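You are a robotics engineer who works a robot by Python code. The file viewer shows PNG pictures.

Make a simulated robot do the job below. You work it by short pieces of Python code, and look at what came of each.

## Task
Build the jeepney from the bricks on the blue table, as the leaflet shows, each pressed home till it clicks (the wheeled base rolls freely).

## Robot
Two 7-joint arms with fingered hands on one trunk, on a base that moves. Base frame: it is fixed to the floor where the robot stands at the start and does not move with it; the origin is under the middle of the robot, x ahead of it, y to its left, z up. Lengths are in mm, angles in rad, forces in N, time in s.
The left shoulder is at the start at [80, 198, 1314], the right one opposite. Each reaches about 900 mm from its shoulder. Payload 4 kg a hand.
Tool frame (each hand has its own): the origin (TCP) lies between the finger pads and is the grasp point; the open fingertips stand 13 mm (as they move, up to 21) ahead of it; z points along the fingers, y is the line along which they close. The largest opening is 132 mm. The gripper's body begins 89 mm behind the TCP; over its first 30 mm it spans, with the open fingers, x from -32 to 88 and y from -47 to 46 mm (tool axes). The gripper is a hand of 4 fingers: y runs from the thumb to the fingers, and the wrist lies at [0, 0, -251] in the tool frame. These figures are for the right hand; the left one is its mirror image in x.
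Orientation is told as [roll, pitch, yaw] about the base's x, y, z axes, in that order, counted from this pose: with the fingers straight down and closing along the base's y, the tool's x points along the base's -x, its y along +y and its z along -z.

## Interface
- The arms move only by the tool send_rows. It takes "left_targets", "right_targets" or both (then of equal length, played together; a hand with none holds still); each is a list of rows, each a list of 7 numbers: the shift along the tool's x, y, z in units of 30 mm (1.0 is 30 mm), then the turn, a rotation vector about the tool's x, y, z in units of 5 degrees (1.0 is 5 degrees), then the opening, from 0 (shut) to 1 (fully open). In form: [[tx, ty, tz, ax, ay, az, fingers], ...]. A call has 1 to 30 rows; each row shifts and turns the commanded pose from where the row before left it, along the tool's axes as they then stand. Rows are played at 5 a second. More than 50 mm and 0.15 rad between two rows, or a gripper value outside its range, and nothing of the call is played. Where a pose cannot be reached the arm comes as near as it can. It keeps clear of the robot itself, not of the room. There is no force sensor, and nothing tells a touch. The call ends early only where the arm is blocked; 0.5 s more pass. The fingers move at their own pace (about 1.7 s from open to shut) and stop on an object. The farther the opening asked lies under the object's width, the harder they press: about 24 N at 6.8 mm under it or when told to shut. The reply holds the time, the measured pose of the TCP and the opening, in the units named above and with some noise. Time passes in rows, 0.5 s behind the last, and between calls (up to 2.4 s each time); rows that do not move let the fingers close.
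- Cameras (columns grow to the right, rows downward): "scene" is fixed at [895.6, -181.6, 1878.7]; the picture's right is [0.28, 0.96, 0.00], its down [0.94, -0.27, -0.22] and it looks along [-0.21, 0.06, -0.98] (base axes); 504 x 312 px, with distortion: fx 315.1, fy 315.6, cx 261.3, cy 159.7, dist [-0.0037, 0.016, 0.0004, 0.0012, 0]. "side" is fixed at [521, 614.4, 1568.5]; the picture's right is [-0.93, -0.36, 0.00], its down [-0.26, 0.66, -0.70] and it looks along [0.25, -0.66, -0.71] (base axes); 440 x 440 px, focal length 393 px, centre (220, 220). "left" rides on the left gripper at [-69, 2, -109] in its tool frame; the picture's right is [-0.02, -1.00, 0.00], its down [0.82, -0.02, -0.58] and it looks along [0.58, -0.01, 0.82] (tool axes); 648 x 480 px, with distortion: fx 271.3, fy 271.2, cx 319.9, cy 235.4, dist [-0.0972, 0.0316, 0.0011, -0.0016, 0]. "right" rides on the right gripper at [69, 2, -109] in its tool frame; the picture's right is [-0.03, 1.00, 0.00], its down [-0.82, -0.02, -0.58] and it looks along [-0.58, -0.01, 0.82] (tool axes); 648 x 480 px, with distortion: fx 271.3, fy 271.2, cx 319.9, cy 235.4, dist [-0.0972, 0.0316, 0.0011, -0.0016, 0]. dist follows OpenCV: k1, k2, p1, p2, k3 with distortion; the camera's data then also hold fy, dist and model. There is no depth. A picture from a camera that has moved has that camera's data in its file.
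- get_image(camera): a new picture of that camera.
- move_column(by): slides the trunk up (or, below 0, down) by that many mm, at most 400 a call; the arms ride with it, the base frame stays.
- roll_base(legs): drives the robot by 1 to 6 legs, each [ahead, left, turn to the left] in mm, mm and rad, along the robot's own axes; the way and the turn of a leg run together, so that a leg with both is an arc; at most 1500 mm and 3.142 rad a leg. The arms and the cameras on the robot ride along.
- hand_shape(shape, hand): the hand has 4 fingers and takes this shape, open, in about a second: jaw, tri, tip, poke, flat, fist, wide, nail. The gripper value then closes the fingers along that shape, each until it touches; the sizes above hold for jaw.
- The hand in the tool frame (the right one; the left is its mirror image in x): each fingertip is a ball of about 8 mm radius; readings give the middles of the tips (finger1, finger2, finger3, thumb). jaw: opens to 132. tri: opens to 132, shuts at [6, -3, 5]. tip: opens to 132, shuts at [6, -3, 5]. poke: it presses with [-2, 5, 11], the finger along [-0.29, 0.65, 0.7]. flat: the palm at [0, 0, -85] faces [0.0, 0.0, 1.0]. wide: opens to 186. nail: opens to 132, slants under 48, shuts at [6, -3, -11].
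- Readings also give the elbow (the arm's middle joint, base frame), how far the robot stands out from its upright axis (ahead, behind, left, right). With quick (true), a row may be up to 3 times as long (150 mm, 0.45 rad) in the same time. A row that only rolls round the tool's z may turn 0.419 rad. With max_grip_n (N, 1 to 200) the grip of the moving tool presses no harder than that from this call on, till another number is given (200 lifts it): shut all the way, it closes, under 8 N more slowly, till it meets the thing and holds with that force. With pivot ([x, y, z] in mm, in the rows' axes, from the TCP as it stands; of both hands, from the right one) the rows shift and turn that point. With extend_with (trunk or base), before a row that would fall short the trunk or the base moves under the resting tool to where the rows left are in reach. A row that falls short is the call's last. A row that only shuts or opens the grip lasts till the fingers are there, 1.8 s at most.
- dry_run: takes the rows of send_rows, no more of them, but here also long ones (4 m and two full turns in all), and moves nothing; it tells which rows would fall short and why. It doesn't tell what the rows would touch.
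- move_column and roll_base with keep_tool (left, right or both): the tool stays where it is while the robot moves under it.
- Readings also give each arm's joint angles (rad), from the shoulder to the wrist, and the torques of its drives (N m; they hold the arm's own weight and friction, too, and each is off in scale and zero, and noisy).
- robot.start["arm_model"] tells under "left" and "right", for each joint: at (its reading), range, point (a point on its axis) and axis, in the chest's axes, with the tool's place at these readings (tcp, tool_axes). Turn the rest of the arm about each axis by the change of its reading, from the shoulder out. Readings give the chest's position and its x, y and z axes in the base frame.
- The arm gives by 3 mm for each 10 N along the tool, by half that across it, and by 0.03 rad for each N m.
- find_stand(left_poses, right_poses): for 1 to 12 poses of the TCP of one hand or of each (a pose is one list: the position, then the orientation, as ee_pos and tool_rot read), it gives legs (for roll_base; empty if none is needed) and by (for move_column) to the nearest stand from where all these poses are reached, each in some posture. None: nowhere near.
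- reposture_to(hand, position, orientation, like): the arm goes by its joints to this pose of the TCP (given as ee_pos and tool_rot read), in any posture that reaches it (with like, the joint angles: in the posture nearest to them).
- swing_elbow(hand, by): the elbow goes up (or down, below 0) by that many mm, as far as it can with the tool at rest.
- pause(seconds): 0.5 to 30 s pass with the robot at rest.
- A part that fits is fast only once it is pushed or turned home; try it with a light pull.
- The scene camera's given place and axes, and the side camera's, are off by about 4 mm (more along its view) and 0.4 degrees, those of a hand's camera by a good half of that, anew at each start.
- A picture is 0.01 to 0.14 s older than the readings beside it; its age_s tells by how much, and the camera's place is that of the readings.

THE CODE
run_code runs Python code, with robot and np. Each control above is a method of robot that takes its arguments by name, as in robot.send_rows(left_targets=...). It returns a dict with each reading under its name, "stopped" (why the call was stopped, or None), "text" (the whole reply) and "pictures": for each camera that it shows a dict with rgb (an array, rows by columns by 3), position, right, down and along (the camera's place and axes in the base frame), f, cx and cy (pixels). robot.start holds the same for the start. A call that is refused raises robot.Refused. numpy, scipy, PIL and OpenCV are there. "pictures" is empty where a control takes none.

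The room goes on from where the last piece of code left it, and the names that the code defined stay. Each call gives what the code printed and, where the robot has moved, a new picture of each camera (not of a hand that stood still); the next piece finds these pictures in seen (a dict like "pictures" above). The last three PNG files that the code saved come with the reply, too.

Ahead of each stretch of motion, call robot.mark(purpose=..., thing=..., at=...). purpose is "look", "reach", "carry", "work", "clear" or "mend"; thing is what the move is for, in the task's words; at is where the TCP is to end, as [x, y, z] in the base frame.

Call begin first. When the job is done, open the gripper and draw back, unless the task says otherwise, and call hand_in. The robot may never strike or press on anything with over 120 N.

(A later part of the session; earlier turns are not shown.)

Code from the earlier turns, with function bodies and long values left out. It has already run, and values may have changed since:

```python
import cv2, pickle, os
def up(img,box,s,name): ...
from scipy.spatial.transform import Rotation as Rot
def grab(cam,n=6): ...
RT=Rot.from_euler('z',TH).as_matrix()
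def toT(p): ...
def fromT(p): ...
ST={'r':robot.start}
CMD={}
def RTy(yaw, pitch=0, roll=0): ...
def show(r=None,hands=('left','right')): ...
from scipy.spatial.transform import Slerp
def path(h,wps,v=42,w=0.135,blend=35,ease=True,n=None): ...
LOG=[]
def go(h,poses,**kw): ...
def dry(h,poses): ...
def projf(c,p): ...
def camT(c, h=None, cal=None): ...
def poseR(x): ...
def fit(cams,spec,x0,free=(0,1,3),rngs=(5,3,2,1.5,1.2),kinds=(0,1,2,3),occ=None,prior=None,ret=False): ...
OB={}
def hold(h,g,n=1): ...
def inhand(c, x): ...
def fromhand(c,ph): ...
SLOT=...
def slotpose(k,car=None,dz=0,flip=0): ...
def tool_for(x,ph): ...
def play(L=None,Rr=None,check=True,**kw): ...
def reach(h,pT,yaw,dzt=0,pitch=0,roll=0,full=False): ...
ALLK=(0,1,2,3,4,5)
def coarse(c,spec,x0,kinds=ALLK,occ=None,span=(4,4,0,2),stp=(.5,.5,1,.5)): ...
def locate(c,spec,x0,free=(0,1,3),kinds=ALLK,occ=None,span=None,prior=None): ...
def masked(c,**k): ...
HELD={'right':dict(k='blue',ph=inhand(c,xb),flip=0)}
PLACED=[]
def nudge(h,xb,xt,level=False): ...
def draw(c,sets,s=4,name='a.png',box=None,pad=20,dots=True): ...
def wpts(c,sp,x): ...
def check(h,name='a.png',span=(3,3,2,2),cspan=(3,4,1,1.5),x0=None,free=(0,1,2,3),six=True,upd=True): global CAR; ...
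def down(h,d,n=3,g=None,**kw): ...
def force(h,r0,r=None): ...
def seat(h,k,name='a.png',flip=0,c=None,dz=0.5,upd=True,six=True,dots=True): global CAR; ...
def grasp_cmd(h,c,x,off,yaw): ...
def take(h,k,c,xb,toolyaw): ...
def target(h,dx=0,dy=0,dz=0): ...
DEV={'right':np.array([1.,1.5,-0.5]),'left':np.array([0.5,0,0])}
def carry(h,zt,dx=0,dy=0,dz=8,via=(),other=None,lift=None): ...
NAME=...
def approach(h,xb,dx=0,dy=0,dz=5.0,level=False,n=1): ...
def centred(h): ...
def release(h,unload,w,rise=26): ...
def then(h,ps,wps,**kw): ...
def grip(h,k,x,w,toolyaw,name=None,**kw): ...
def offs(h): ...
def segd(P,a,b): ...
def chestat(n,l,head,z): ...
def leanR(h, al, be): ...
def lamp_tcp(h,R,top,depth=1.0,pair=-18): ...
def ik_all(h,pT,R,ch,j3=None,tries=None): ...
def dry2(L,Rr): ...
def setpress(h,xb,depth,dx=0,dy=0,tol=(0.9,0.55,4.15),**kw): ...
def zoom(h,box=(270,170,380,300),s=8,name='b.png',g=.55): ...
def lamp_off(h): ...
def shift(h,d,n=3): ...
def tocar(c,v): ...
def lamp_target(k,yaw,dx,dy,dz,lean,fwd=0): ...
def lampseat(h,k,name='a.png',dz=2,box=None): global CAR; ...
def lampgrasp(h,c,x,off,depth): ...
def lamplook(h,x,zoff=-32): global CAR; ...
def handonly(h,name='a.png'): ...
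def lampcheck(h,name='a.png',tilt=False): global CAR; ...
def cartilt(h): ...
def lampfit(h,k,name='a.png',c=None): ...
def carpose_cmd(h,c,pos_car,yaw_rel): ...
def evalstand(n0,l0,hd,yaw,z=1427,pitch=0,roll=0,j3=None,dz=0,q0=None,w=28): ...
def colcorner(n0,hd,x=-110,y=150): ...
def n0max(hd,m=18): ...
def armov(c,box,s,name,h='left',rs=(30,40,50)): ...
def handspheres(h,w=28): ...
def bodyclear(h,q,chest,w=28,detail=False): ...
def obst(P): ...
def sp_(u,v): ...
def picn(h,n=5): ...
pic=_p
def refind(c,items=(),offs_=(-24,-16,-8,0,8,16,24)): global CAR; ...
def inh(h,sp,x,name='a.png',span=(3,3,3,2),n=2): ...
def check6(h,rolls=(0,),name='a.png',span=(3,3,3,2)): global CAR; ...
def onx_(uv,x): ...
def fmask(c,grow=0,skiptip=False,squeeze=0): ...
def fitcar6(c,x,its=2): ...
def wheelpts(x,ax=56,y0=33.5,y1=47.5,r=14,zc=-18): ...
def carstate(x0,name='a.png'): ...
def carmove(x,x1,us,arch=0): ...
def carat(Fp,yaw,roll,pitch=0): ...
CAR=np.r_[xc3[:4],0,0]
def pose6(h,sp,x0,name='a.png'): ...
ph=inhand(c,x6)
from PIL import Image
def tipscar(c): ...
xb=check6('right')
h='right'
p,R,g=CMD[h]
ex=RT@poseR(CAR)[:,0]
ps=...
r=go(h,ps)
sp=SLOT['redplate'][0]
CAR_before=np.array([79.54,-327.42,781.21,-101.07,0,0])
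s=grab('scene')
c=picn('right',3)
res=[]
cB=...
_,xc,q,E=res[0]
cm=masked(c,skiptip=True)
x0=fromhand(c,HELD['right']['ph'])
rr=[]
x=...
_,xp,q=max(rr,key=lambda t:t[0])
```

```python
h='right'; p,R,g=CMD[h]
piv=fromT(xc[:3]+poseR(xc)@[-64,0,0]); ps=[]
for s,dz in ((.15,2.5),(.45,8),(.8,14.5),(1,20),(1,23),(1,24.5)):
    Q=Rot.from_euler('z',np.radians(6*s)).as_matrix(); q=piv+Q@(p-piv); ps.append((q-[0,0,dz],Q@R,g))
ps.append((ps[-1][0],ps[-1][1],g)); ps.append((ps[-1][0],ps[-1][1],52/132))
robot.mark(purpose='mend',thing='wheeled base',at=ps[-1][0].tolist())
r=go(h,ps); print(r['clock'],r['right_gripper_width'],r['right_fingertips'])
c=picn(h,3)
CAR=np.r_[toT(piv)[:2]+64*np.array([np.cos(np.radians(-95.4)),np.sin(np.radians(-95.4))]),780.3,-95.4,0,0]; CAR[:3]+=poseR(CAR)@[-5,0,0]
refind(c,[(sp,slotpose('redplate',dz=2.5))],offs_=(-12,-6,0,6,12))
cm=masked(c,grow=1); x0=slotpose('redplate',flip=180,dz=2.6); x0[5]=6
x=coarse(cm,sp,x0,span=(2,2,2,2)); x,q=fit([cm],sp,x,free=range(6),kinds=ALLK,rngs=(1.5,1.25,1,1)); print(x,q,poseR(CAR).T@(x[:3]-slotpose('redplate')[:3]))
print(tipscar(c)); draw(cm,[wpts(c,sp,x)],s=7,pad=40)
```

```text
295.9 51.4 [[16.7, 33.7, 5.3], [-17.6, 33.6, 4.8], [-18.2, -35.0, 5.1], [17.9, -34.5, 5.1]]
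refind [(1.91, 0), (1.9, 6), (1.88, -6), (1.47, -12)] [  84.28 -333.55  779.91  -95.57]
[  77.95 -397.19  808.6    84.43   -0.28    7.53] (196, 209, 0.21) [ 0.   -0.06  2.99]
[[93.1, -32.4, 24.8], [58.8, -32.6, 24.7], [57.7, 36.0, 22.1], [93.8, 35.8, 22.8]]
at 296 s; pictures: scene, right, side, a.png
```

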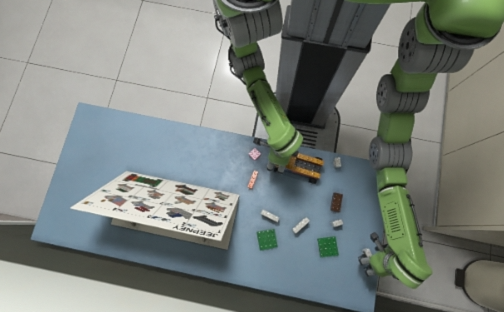

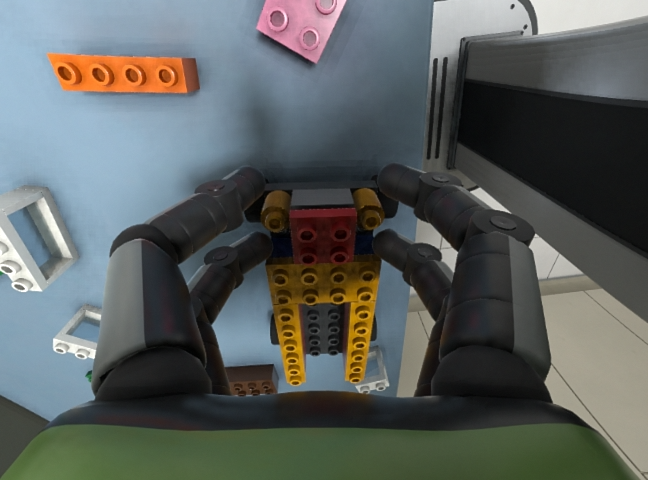

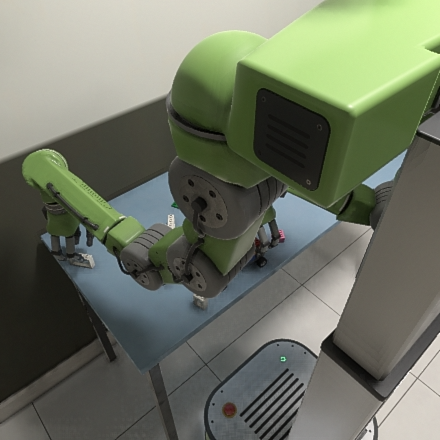

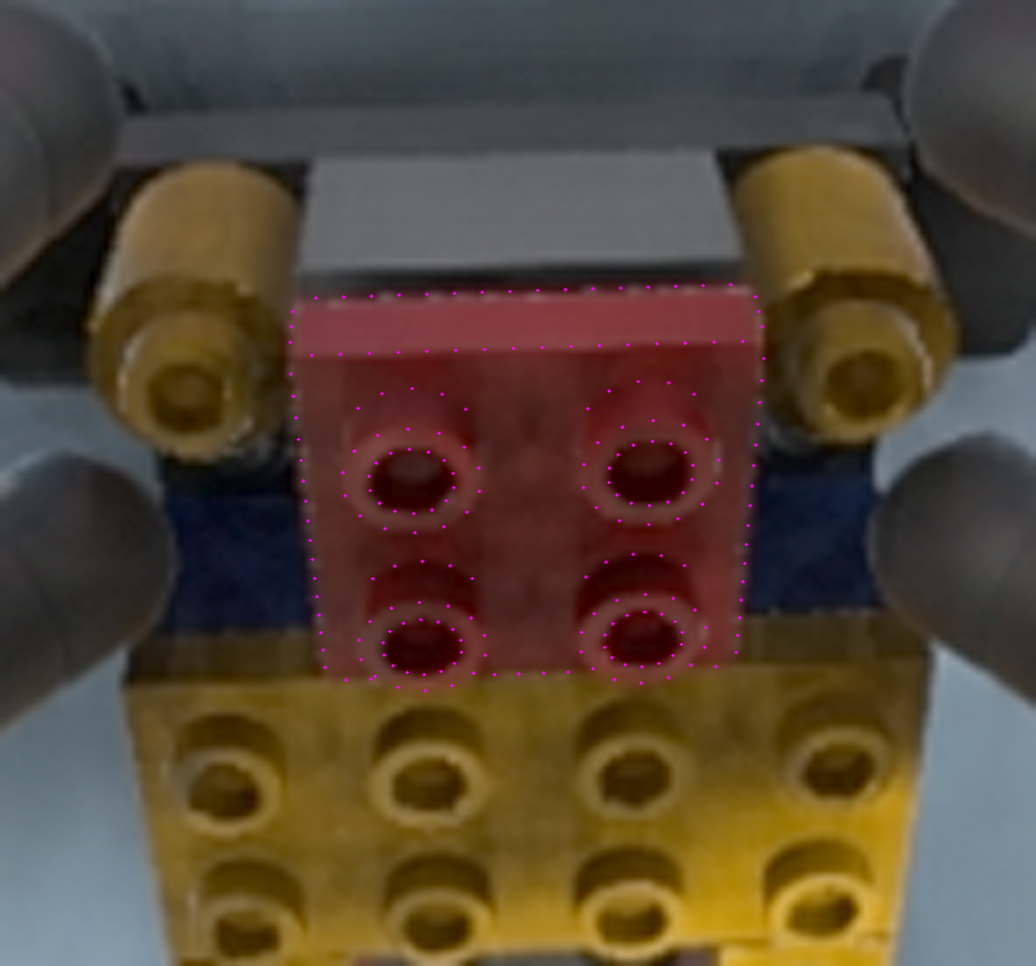

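```python
p,R,g=CMD[h]
p1,R1=carpose_cmd(h,c,[81.5,0,52.5],180)
robot.mark(purpose='work',thing=NAME['redplate'],at=p1.tolist())
ps=[(p+[0,0,8],R,g),(p+[0,0,18],R,g),(p1*.6+p*.4+[0,0,9.5],R1,36/132),(p1,R1,20/132),(p1,R1,0)]
r=go(h,ps); print(r['clock'],r['right_gripper_width'],r['right_fingertips'])
c=picn(h,3)
refind(c,[(sp,slotpose('redplate',dz=2.5))],offs_=(-8,0,8)); print(tipscar(c))
```

```text
299.0 0.0 [[17.8, 5.3, 4.8], [-18.5, 4.2, 4.1], [-17.6, -4.7, 4.1], [17.7, -4.2, 5.2]]
refind [(1.06, 0), (1.06, -8), (0.77, 8)] [  84.47 -333.11  781.3   -95.55]
[[99.9, -3.7, 46.8], [63.6, -2.5, 47.5], [64.5, 6.4, 47.5], [99.8, 5.8, 46.4]]
at 299 s; pictures: scene, right, side
```

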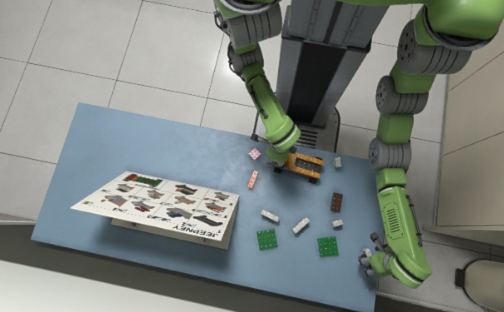

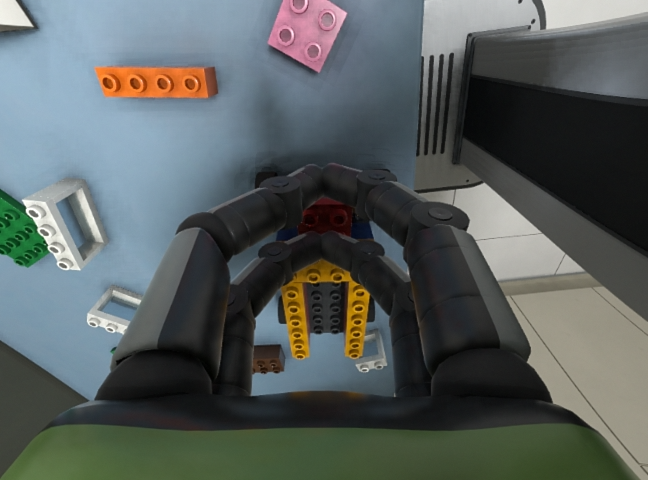

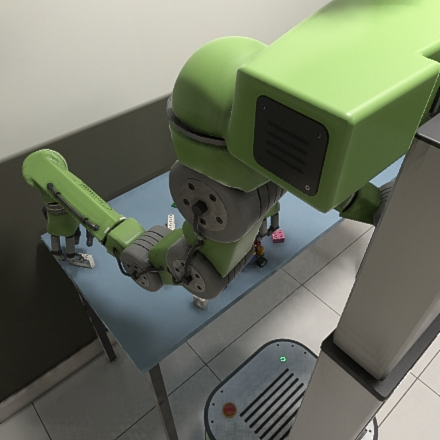

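```python
r0=ST['r']; p,R,g=CMD[h]; ey=RT@poseR(CAR)[:,1]; q=p-ey*1.5
r=go(h,[(q-[0,0,d],R,g) for d in (4,8,12,16,19,21)]); print(r['clock'],'F',force(h,r0),r['right_fingertips'])
c=picn(h,3); refind(c,[(sp,slotpose('redplate',dz=1))],offs_=(-8,0,8)); print(tipscar(c))
up(c['rgb'],(250,150,400,300),7,'a.png')
```

```text
300.5 F 24.8 [[17.8, 5.3, 4.8], [-19.3, 4.9, 3.2], [-18.2, -4.9, 2.5], [17.7, -4.2, 5.2]]
refind [(1.15, -8), (1.15, 0), (0.85, 8)] [  84.63 -328.53  780.5   -95.56]
[[101.7, -5.7, 36.5], [64.7, -5.2, 38.7], [65.8, 4.6, 39.5], [101.6, 3.8, 36.1]]
at 301 s; pictures: scene, right, side, a.png
```

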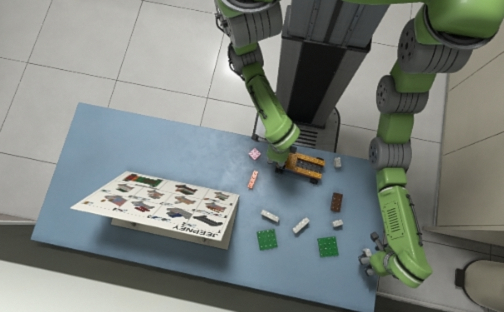

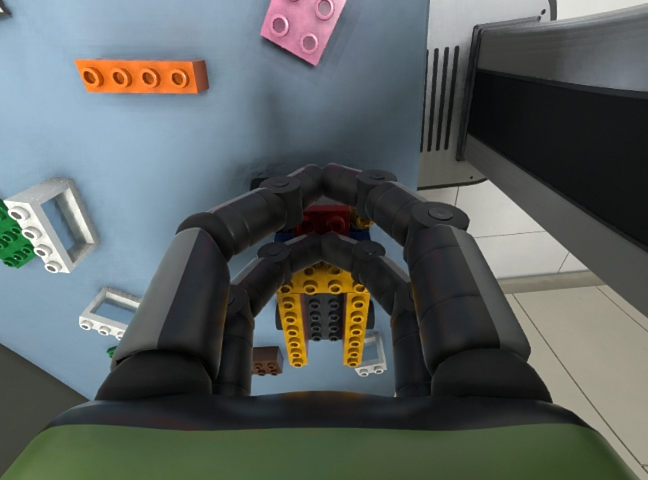

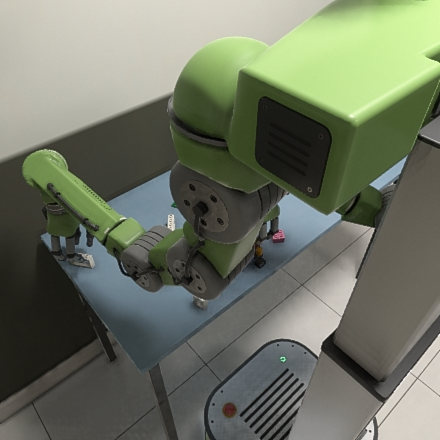

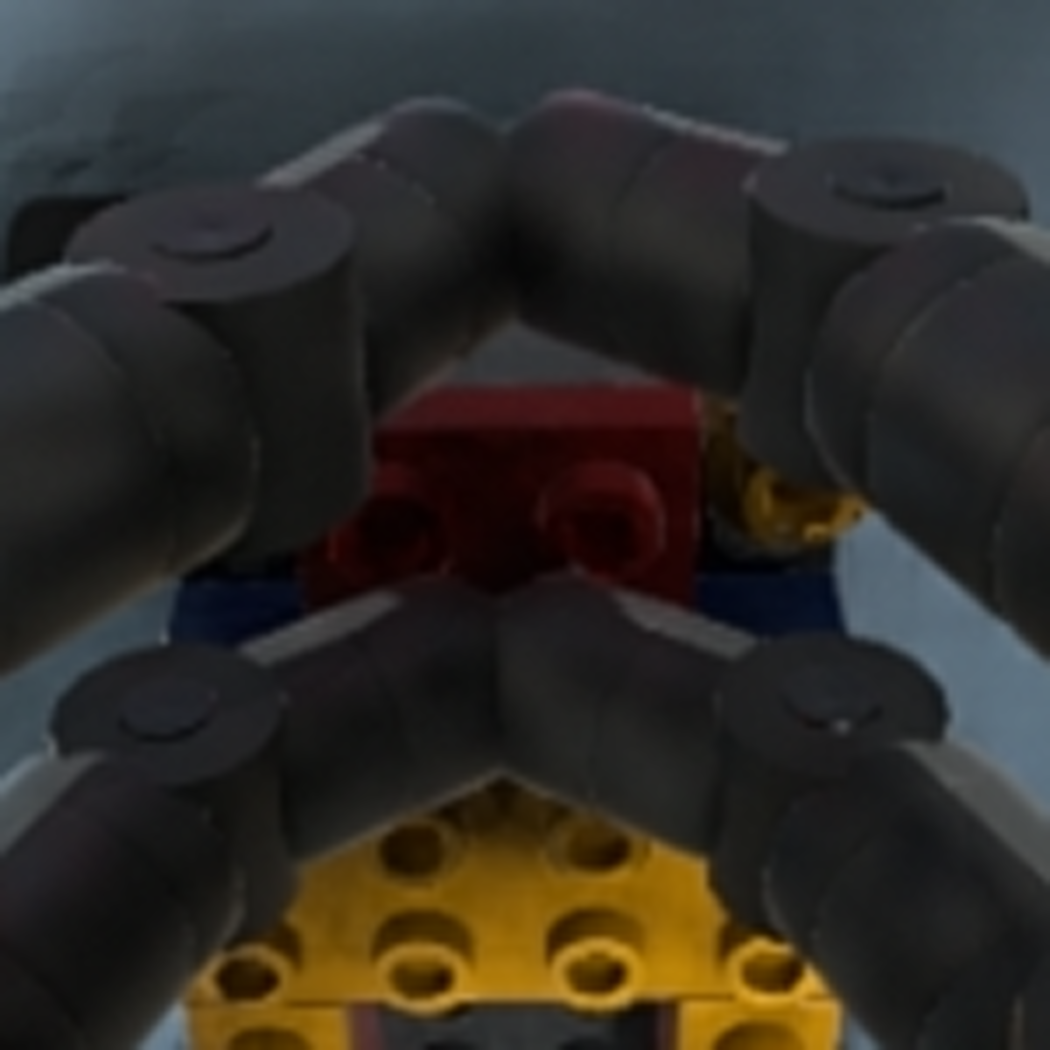

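```python
p,R,g=CMD[h]
robot.mark(purpose='clear',thing=NAME['redplate'],at=(p+[0,0,28]).tolist())
r=go(h,[(p+[0,0,7],R,0),(p+[0,0,15],R,0),(p+[0,0,22],R,12/132),(p+[0,0,27],R,28/132),(p+[0,0,28],R,44/132)]); print(r['clock'],r['right_gripper_width'])
if 'redplate' not in PLACED: PLACED.append('redplate')
c=picn(h,3); refind(c,offs_=(-16,-8,0,8,16)); seat(h,'redplate',c=c)
```

```text
302.0 36.5
refind [(1.77, 0), (1.77, 8), (1.42, -16), (1.42, -8)] [  86.26 -331.74  780.57  -95.52]
car [  86.27 -331.64  780.48  -95.52] (1289, 1551, 0.24) | redplate OFF car-x 0.47 car-y 0.01 up 0.55 yaw -0.21 tilt 0.49 -0.33 (197, 214, 0.21) | up if centred -0.20 (197, 215, 0.2)
at 302 s; pictures: scene, right, side, a.png
```

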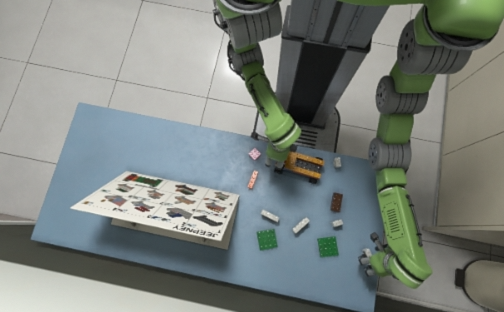

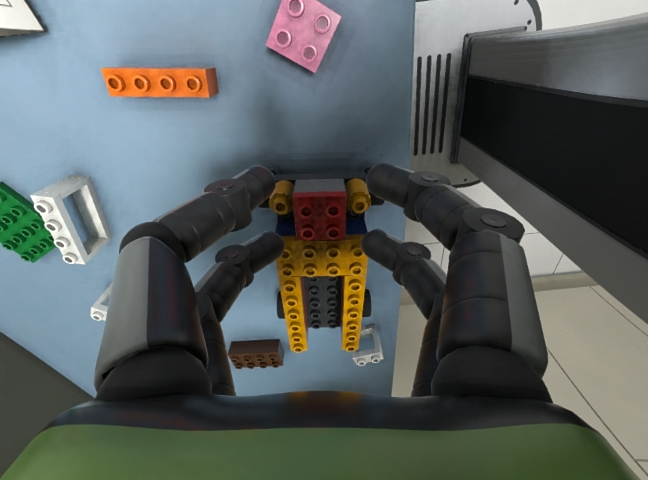

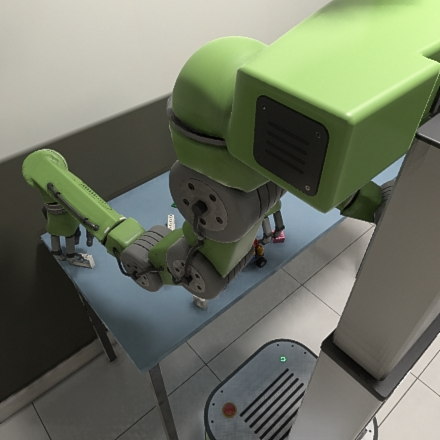

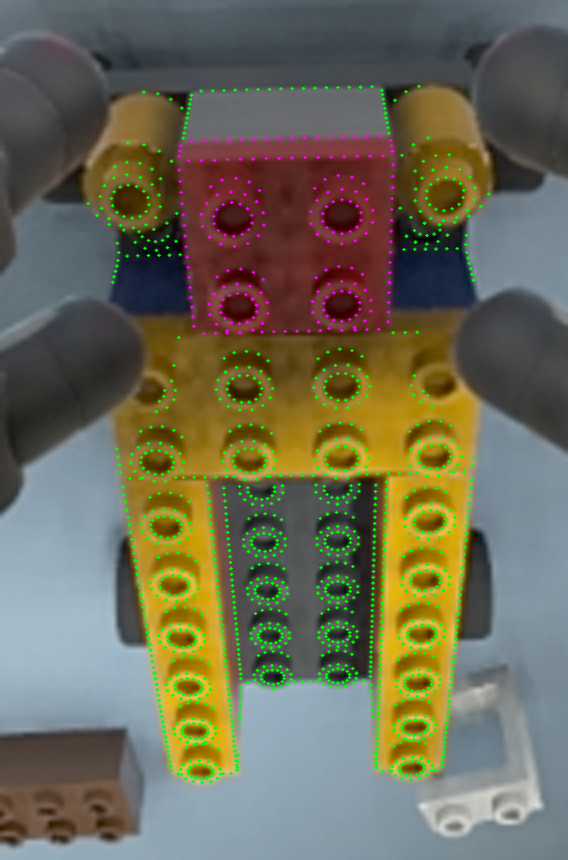

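```python
print(NAME)
for k in ['wind','wF','wN','WF','WN','greenR','greenF','brown','orange']: print(k,slotpose(k)[:4])
```

```text
{'grey': 'grey 2x2 brick', 'blue': 'blue 2x4 brick', 'redN': 'red 1x6 brick', 'redF': 'red 1x6 brick', 'lampN': 'yellow round lamp', 'lampF': 'yellow round lamp', 'y24': 'yellow 2x4 plate', 'redplate': 'red 2x2 plate', 'y16N': 'yellow 1x6 plate', 'y16F': 'yellow 1x6 plate', 'wind': 'white windscreen', 'WN': 'white long window', 'WF': 'white long window', 'wN': 'white short window', 'wF': 'white short window', 'greenR': 'green roof plate', 'greenF': 'green roof plate', 'brown': 'brown 2x4 brick', 'orange': 'orange 1x4 brick'}
wind [  82.39 -371.42  844.5    -5.52]
wF [ 110.12 -333.91  844.49  -95.52]
wN [  62.35 -329.3   844.47  -95.52]
WF [ 114.74 -286.13  844.47  -95.52]
WN [  66.96 -281.52  844.44  -95.52]
greenR [  90.85 -283.82  850.86  -95.52]
greenF [  84.69 -347.53  850.89  -95.52]
brown [  89.3  -299.74  870.06  -95.52]
orange [  82.38 -371.41  870.1    -5.52]
at 302 s; pictures: none, as the robot has not moved
```

```python
T={'left':[('wind',[82,-371,880],174.5),('wind low',[82,-371,830],174.5),('w1',[257,-151,790],116.6),('wF',[112,-316,870],84.5),('wN',[64,-311,895],84.5),('wN',[64,-311,860],84.5),('w2 196',[36,-204,815],196),('w2 196 low',[36,-204,788],196),('w2 196 near',[71,-194,815],196),('w2 16',[71,-194,815],16),('w2 16 low',[71,-194,788],16),('w2 up',[70,-215,860],60),('greenR',[91,-284,885],84.5),('brown',[89,-300,905],84.5),('greenF',[85,-347,885],84.5)],
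   'right':[('WF',[115,-286,870],84.5),('WN',[67,-281,895],84.5),('WN',[67,-281,860],84.5),('w2',[71,-194,815],16),('wN',[64,-311,870],84.5),('greenF',[85,-347,885],84.5),('greenR',[91,-284,885],84.5),('orange',[82,-371,905],-5.5),('W2',[292,-290,815],140.7),('W2',[292,-290,815],-39.3),('W1',[283,-399,815],75.7)]}
for hh in T:
    for nm,pT,yw in T[hh]:
        if hh=='left' and yw<100:
            ps=path(hh,[(fromT([250,-150,850]),RTy(130),None),(fromT(pT),RTy(yw),None)],ease=False,v=45,w=.145)
            t=dry(hh,ps).split('\n')[0]+' n=%d'%len(ps)
        else: t=reach(hh,pT,yw,full=True)
        print(hh,nm,pT,yw,t[:230])
```

```text
left wind [82, -371, 880] 174.5 left hand would fall short: row 10, 11 (row 10: the arm would meet the other arm; short by 20.0 mm and 0.035 rad; no clear posture reaches the last pose from here; it does with the base 100.0 mm ahead and 0.0 to the left; it does 
left wind low [82, -371, 830] 174.5 left hand would fall short: row 10, 11 (row 10: the arm would meet the other arm; short by 7.0 mm and 0.017 rad; no clear posture reaches the last pose from here; it does with the base 100.0 mm ahead and 0.0 to the left; it does w
left w1 [257, -151, 790] 116.6 every row is in reach
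left wF [112, -316, 870] 84.5 every row is in reach n=17
left wN [64, -311, 895] 84.5 every row is in reach n=17
left wN [64, -311, 860] 84.5 every row is in reach n=17
left w2 196 [36, -204, 815] 196 every row is in reach
left w2 196 low [36, -204, 788] 196 every row is in reach
left w2 196 near [71, -194, 815] 196 every row is in reach
left w2 16 [71, -194, 815] 16 every row is in reach n=25
left w2 16 low [71, -194, 788] 16 every row is in reach n=25
left w2 up [70, -215, 860] 60 every row is in reach n=20
left greenR [91, -284, 885] 84.5 every row is in reach n=17
left brown [89, -300, 905] 84.5 every row is in reach n=17
left greenF [85, -347, 885] 84.5 left hand would fall short: row 17 (row 17: the arm would meet the other arm; short by 16.0 mm and 0.052 rad; no clear posture reaches the last pose from here; it does with the base 100.0 mm ahead and 0.0 to the left; it does with
right WF [115, -286, 870] 84.5 every row is in reach
right WN [67, -281, 895] 84.5 every row is in reach
right WN [67, -281, 860] 84.5 every row is in reach
right w2 [71, -194, 815] 16 every row is in reach
right wN [64, -311, 870] 84.5 every row is in reach
right greenF [85, -347, 885] 84.5 every row is in reach
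right greenR [91, -284, 885] 84.5 every row is in reach
right orange [82, -371, 905] -5.5 every row is in reach
right W2 [292, -290, 815] 140.7 every row is in reach
right W2 [292, -290, 815] -39.3 every row is in reach
right W1 [283, -399, 815] 75.7 every row is in reach
at 302 s; pictures: scene, side
```

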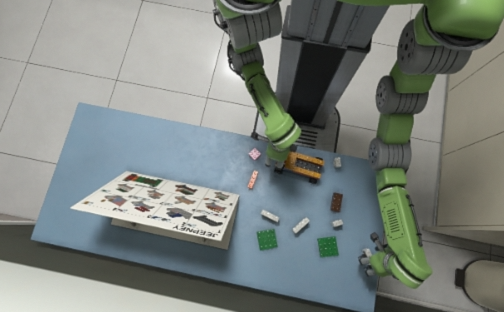

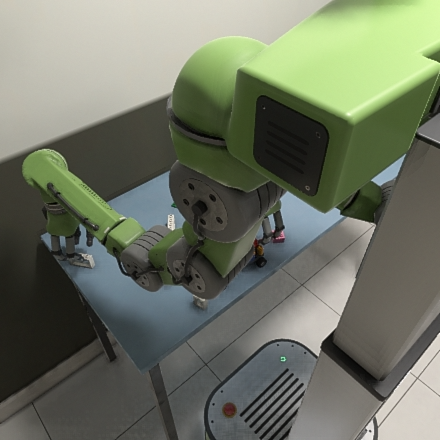

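```python
h='right'; W=SLOT['wind'][0]; x=OB['W1'][1]
ps=path(h,[(fromT([180,-404,842]),None,34/132),(fromT([x[0]-8,x[1],826]),RTy(x[3]),None),(fromT([x[0],x[1],812]),RTy(x[3]),34/132)],blend=30)
robot.mark(purpose='reach',thing=NAME['wind'],at=ps[-1][0].tolist())
r=go(h,ps); show(hands=[h])
c=picn(h,2); cm=masked(c); x1,q=locate(cm,W,x,free=(0,1,2,3),span=(4,4,2,3)); print(x1,q,inhand(c,x1)[0])
draw(cm,[wpts(c,W,x1)],s=6,pad=40)
```

```text
t 303.9 stopped None
right T [ 283.4 -396.5  811.7] rpyT [ 0.23  0.11 75.63] w 34.2 dev [-0.   2.2 -0.3] [-0.05  0.25 -0.11] q [-0.323, -0.124, 0.819, 1.199, 2.21, 2.431, -0.347]
[ 280.92 -397.09  786.81   75.07    0.      0.  ] (213, 256, 0.21) [ 0.08  1.07 24.59]
at 304 s; pictures: scene, right, side, a.png
```

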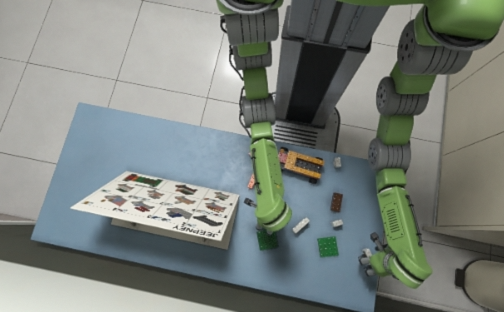

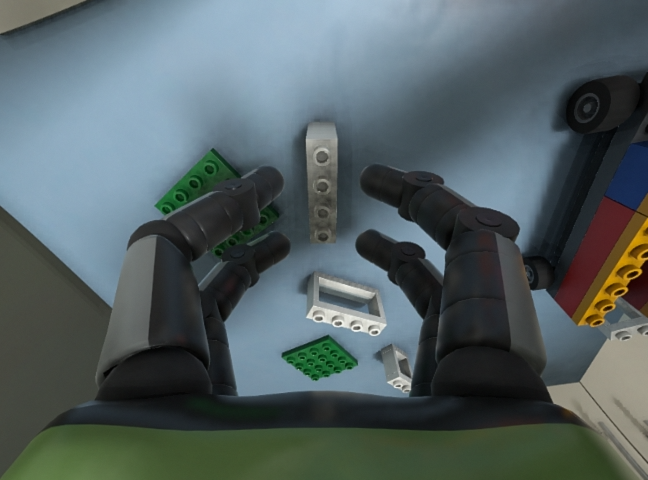

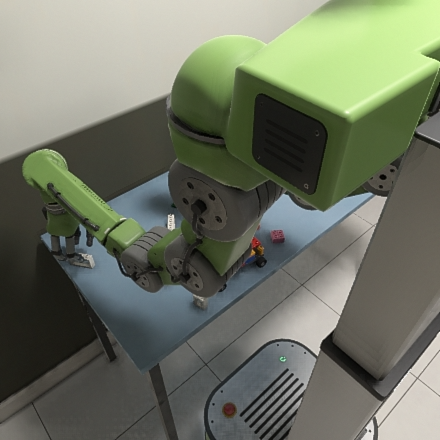

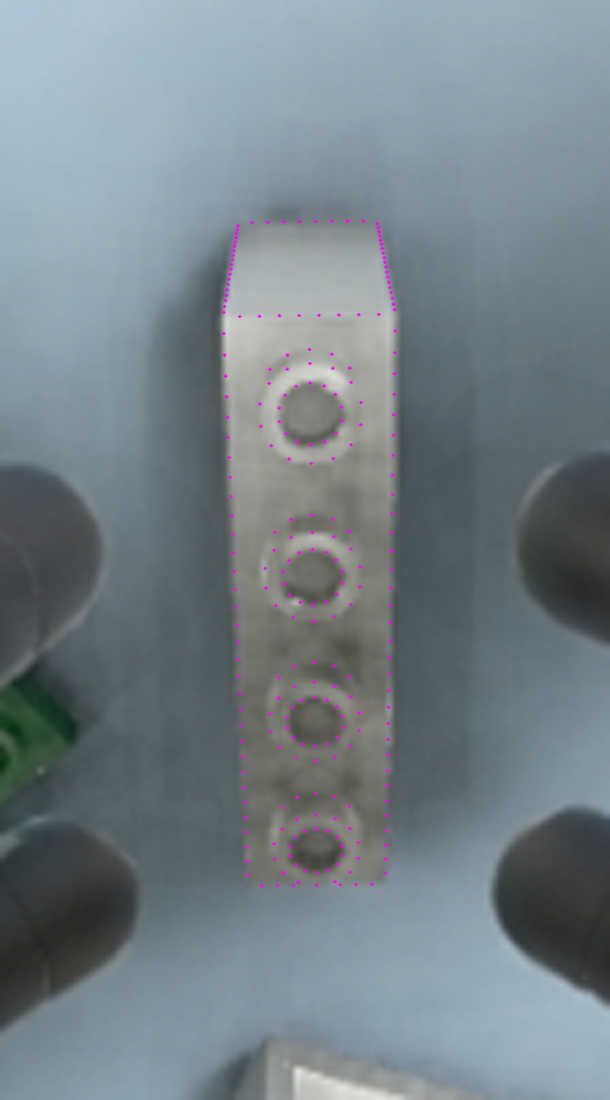

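```python
c5=picn(h,4); x2,q=locate(masked(c5),W,OB['W2'][1],free=(0,1,3),span=(4,4,0,3)); print(x2,q)
R2=poseR(x2); ct=camT(c5); side=np.sign((R2.T@(ct['position']-x2[:3]))[1])
uu,vv=np.meshgrid(np.arange(-40,40,.1),np.arange(8,-46,-.1))
Wp=np.stack([uu.ravel(),np.full(uu.size,side*7.9),vv.ravel()],1)@R2.T+x2[:3]
U=projf(ct,Wp).astype(np.float32); im=cv2.remap(c5['rgb'],U[:,0].reshape(uu.shape),U[:,1].reshape(uu.shape),cv2.INTER_CUBIC)
for z in range(0,-40,-5): cv2.line(im,(0,int((8-z)*10)),(40,int((8-z)*10)),(255,0,0),1)
Image.fromarray(im).save('a.png')
```

```text
[ 291.11 -288.25  787.2   141.8     0.      0.  ] (266, 289, 0.23)
at 304 s; pictures: a.png
```

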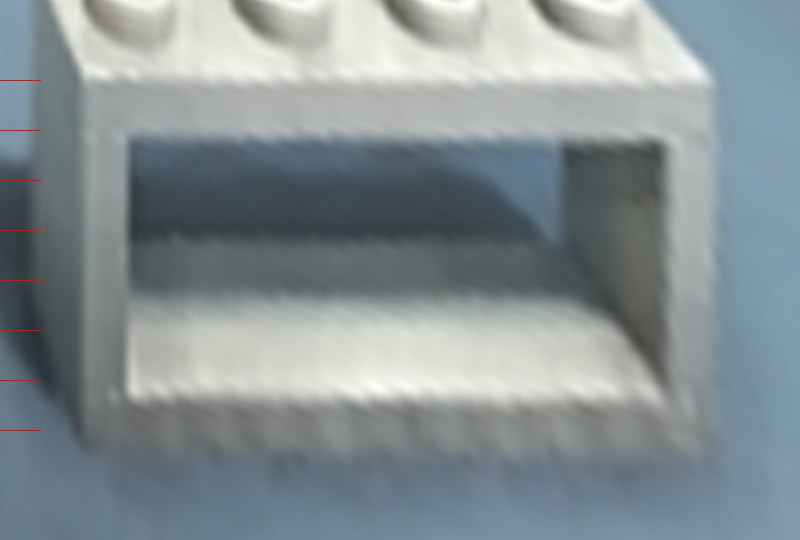

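```python
OB['W2'][1]=x2
p,R=grasp_cmd(h,c,x1,(0,0,2.5),x1[3])
robot.mark(purpose='reach',thing=NAME['wind'],at=p.tolist())
r=go(h,path(h,[(p,R,26/132)],n=4))
c=pic(h); x1,q=locate(masked(c),W,x1,free=(0,1,2,3),span=(2,2,2,2)); print(x1,q,inhand(c,x1)[0])
ph=inhand(c,x1)[0]
if abs(ph[1])<1.6 and abs(ph[2]-2.5)<1.3: xb=grip(h,'wind',x1,8,-5.5,name='a.png')
```

```text
Traceback (most recent call last):
  File "code210", line 5, in <module>
    c=pic(h); x1,q=locate(masked(c),W,x1,free=(0,1,2,3),span=(2,2,2,2)); print(x1,q,inhand(c,x1)[0])
  File "code36", line 5, in pic
    c=_pic(h); c['shape']='jaw'; return c
  File "code27", line 3, in pic
    c=tag(robot.get_image(camera=h)['pictures'][h],h); tc=toolcam(h)
                                                          ~~~~~~~^^^
  File "code11", line 5, in toolcam
    c=dict(R2); c['position']=np.array([69.*s,2,-109]);
ValueError: dictionary update sequence element #0 has length 3; 2 is required
at 305 s; pictures: scene, right, side
```

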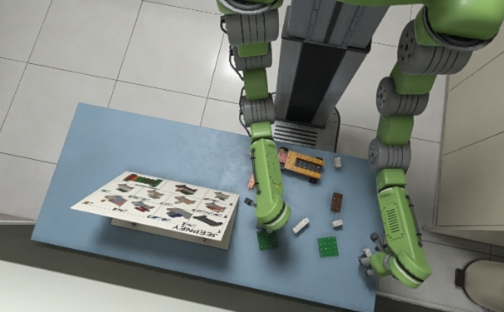

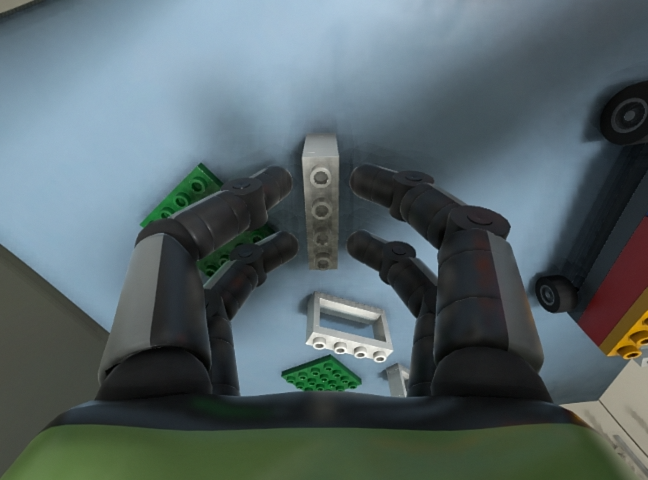

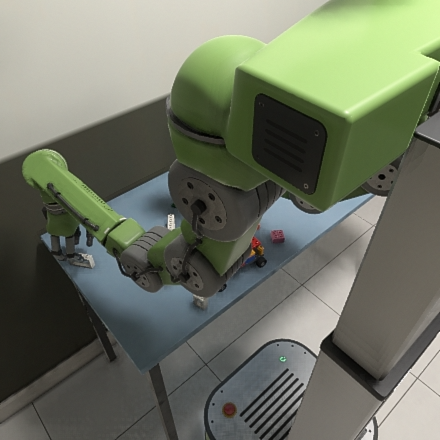

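```python
import types,builtins
def gl(code):
    s=set()
    import dis
    for i in dis.get_instructions(code):
        if i.opname in('LOAD_GLOBAL','LOAD_NAME'): s.add(i.argval)
    for k in code.co_consts:
        if isinstance(k,types.CodeType): s|=gl(k)
    return s
core=[take,grip,carry,target,tool_for,check,check6,approach,setpress,release,seat,shift,centred,offs,refind,carpose_cmd,grasp_cmd,path,go,play,hold,down,force,inh,pose6,pic,picn,grab,masked,locate,draw,zoom,up,fitcar6,dry,dry2,reach,then,show]
seen_=set(); data=set(); st=list(core)
while st:
    fn=st.pop()
    if fn in seen_: continue
    seen_.add(fn)
    for nm in gl(fn.__code__):
        v=globals().get(nm)
        if isinstance(v,types.FunctionType): st.append(v)
        elif nm in globals() and not isinstance(v,types.ModuleType): data.add((nm,type(v).__name__))
print(sorted(data))
```

```text
[('ALLK', 'tuple'), ('AM', 'dict'), ('BS', 'tuple'), ('C1', 'ndarray'), ('CAL', 'dict'), ('CAR', 'ndarray'), ('CMD', 'dict'), ('DEV', 'dict'), ('DIM', 'dict'), ('HELD', 'dict'), ('LOG', 'list'), ('NAME', 'dict'), ('PLACED', 'list'), ('R00', 'ndarray'), ('R2', 'ndarray'), ('RT', 'ndarray'), ('Rot', 'type'), ('SLOT', 'dict'), ('ST', 'dict'), ('Slerp', 'type'), ('robot', 'Robot')]
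at 305 s; pictures: none, as the robot has not moved
```

```python
R2={k:v for k,v in c5.items() if k not in ('Rt','tcp','w','tips','t','shape','mask','G','gx','gy')}; print(list(R2))
c=pic(h); x1,q=locate(masked(c),W,x1,free=(0,1,2,3),span=(2,2,2,2)); print(x1,q,inhand(c,x1)[0])
ph=inhand(c,x1)[0]
if abs(ph[1])<1.6 and abs(ph[2]-2.5)<1.3: xb=grip(h,'wind',x1,8,-5.5,name='a.png')
```

```text
['position', 'right', 'down', 'along', 'f', 'cx', 'cy', 'fy', 'dist', 'model', 'age_s', 'rgb', 'hand', 'g3', 'J']
[ 280.1  -398.12  787.24   75.24    0.      0.  ] (215, 254, 0.22) [-1.01  0.8   1.82]
w 12.8 [[18.1, 13.7, 3.6], [-17.1, 13.1, 4.7], [-18.6, -12.4, 4.2], [17.6, -11.6, 4.4]]
[ 279.4  -398.21  788.76   74.62    0.      0.  ] (213, 254, 0.23) [ 279.44 -398.04  788.51   74.47   -0.71   -0.15] (213, 254, 0.19) in hand [-0.91  1.37  0.65]
flip (np.float64(0.6591515170697448), 0)
at 306 s; pictures: scene, right, side, a.png
```

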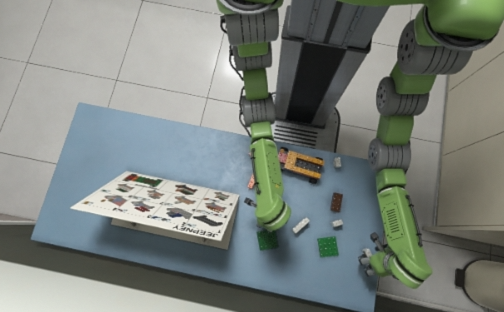

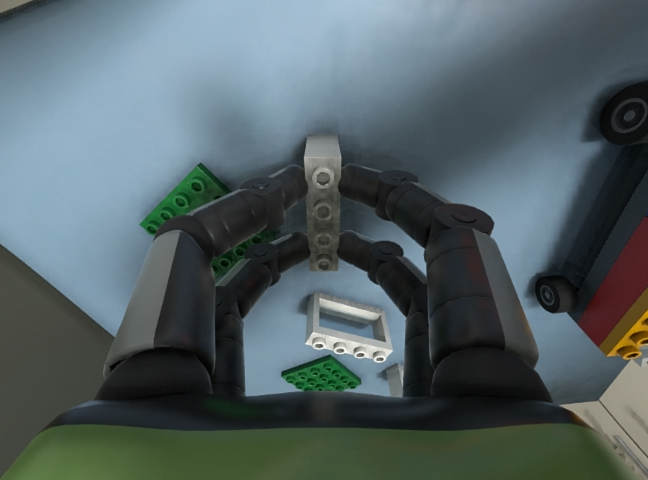

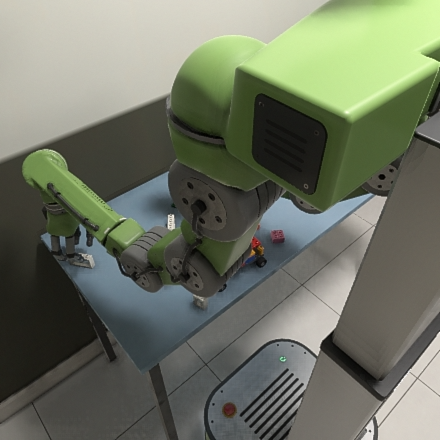

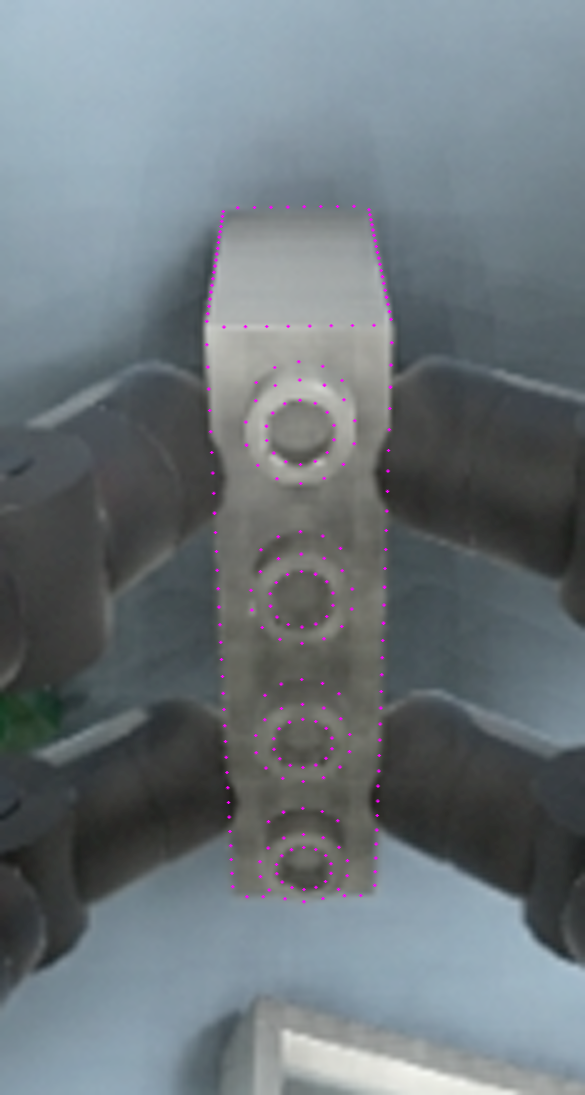

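```python
for k_ in ('g3','J'): R2.pop(k_,None)
def carry2(h,dx,dy,dz,vias,lift=22,drop=14,v=42):
    """lift, pass the vias (T frame) while turning, come down to the hover"""
    p,R=tool_for(target(h,dx,dy,dz),HELD[h]['ph']); p=p-RT@DEV[h]; a,Ra,_=CMD[h]
    pts=[a+[0,0,lift]]+[fromT(v_) for v_ in vias]+[p+[0,0,drop]]
    d=np.r_[0,np.cumsum([np.linalg.norm(pts[i+1]-pts[i]) for i in range(len(pts)-1)])]; sl=Slerp([0,d[-1]],Rot.from_matrix([Ra,R]))
    ps=path(h,[(q,sl(s).as_matrix(),None) for q,s in zip(pts,d)]+[(p,R,None)],blend=25,v=v)
    robot.mark(purpose='carry',thing=NAME[HELD[h]['k']],at=p.tolist()); return ps
ps=carry2(h,0,0,10,[[190,-388,866]],lift=26)
print([toT(q[0]).round().tolist() for q in ps])
r=go(h,ps); show(hands=[h])
c=pic(h); refind(c,[(W,fromhand(c,HELD[h]['ph']))],offs_=(-8,0,8)); xb=check6(h)
```

```text
[[281.0, -398.0, 811.0], [266.0, -397.0, 825.0], [248.0, -395.0, 834.0], [230.0, -393.0, 844.0], [213.0, -391.0, 854.0], [195.0, -389.0, 863.0], [175.0, -386.0, 866.0], [155.0, -383.0, 867.0], [135.0, -380.0, 867.0], [115.0, -377.0, 868.0], [95.0, -375.0, 869.0], [82.0, -373.0, 866.0], [82.0, -373.0, 855.0]]
t 309.2 stopped None
right T [  80.5 -373.2  855. ] rpyT [-0.63 -0.17 -4.98] w 13.1 dev [-1.  -0.5  0.1] [-0.19 -0.   -0.14] q [-0.698, -0.735, 0.988, 1.803, 1.84, 2.855, 1.072]
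refind [(1.14, 0), (0.56, 8), (0.51, -8)] [  85.84 -331.46  780.02  -95.48]
part [  82.05 -370.96  853.94   -5.83   -0.96   -0.03] (207, 254, 0.18) in hand [-0.78  1.38  0.34] | car [  85.85 -331.44  779.97  -95.48] (856, 1594, 0.23)
BOTTOM OFF x 0.29 y 0.00 up 10.01 yaw -0.35 roll -1.0 pitch -0.0
at 309 s; pictures: scene, right, side, a.png
```

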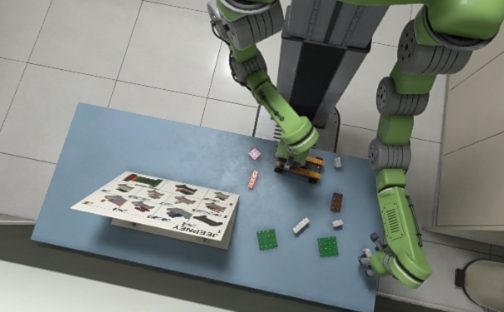

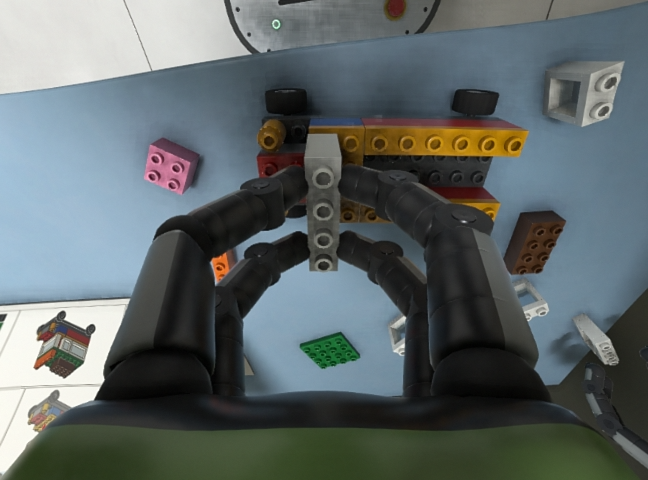

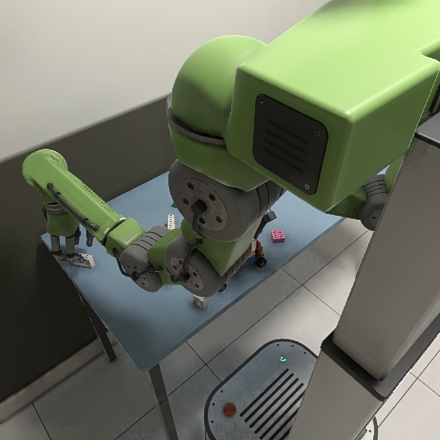

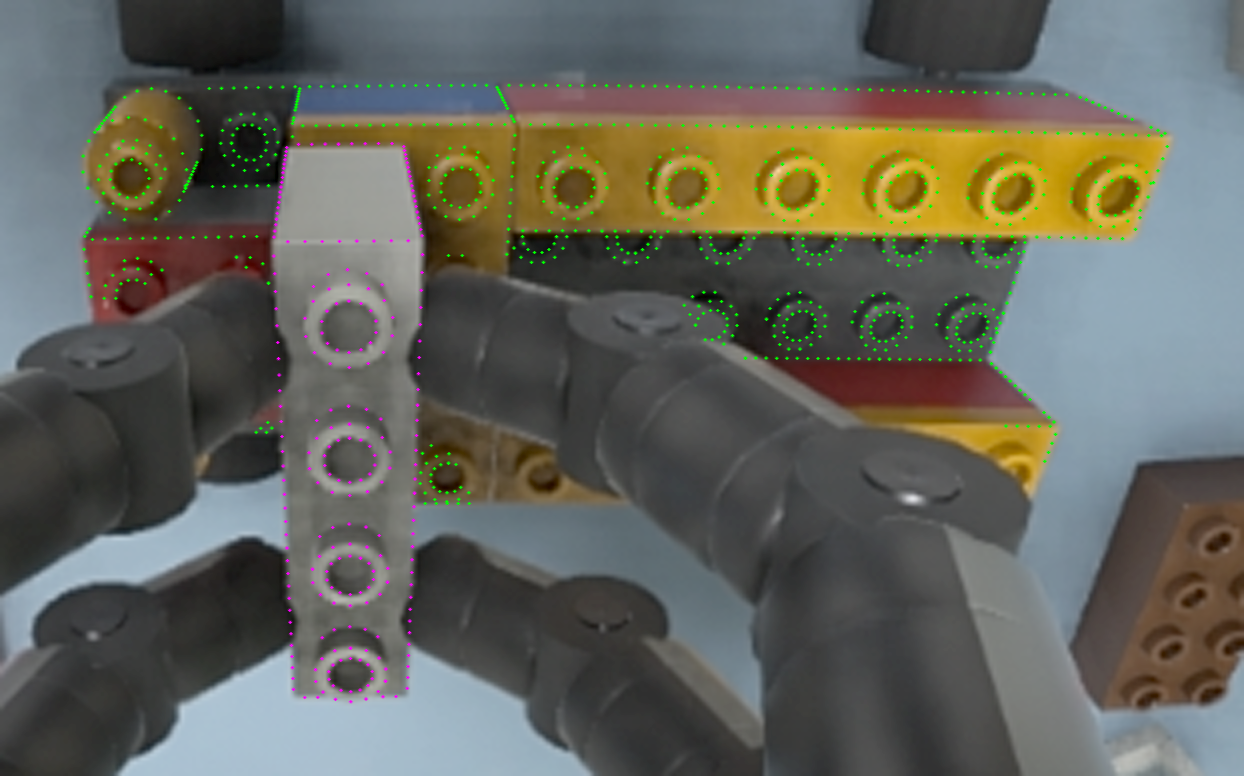

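```python
r0=ST['r']
p,R=nudge(h,xb,target(h,0,0,0),level=True); g=CMD[h][2]
robot.mark(purpose='work',thing=NAME['wind'],at=p.tolist())
r=go(h,[(p+[0,0,z],R,g) for z in (7.5,5.5)])
xb=check6(h)
```

```text
part [  82.86 -372.35  850.12   -5.37    0.36   -0.46] (203, 254, 0.2) in hand [-1.13  1.39  0.88] | car [  86.87 -333.52  781.09  -95.51] (784, 1559, 0.21)
BOTTOM OFF x -1.15 y -0.01 up 4.99 yaw 0.14 roll 0.4 pitch -0.5
at 310 s; pictures: scene, right, side, a.png
```

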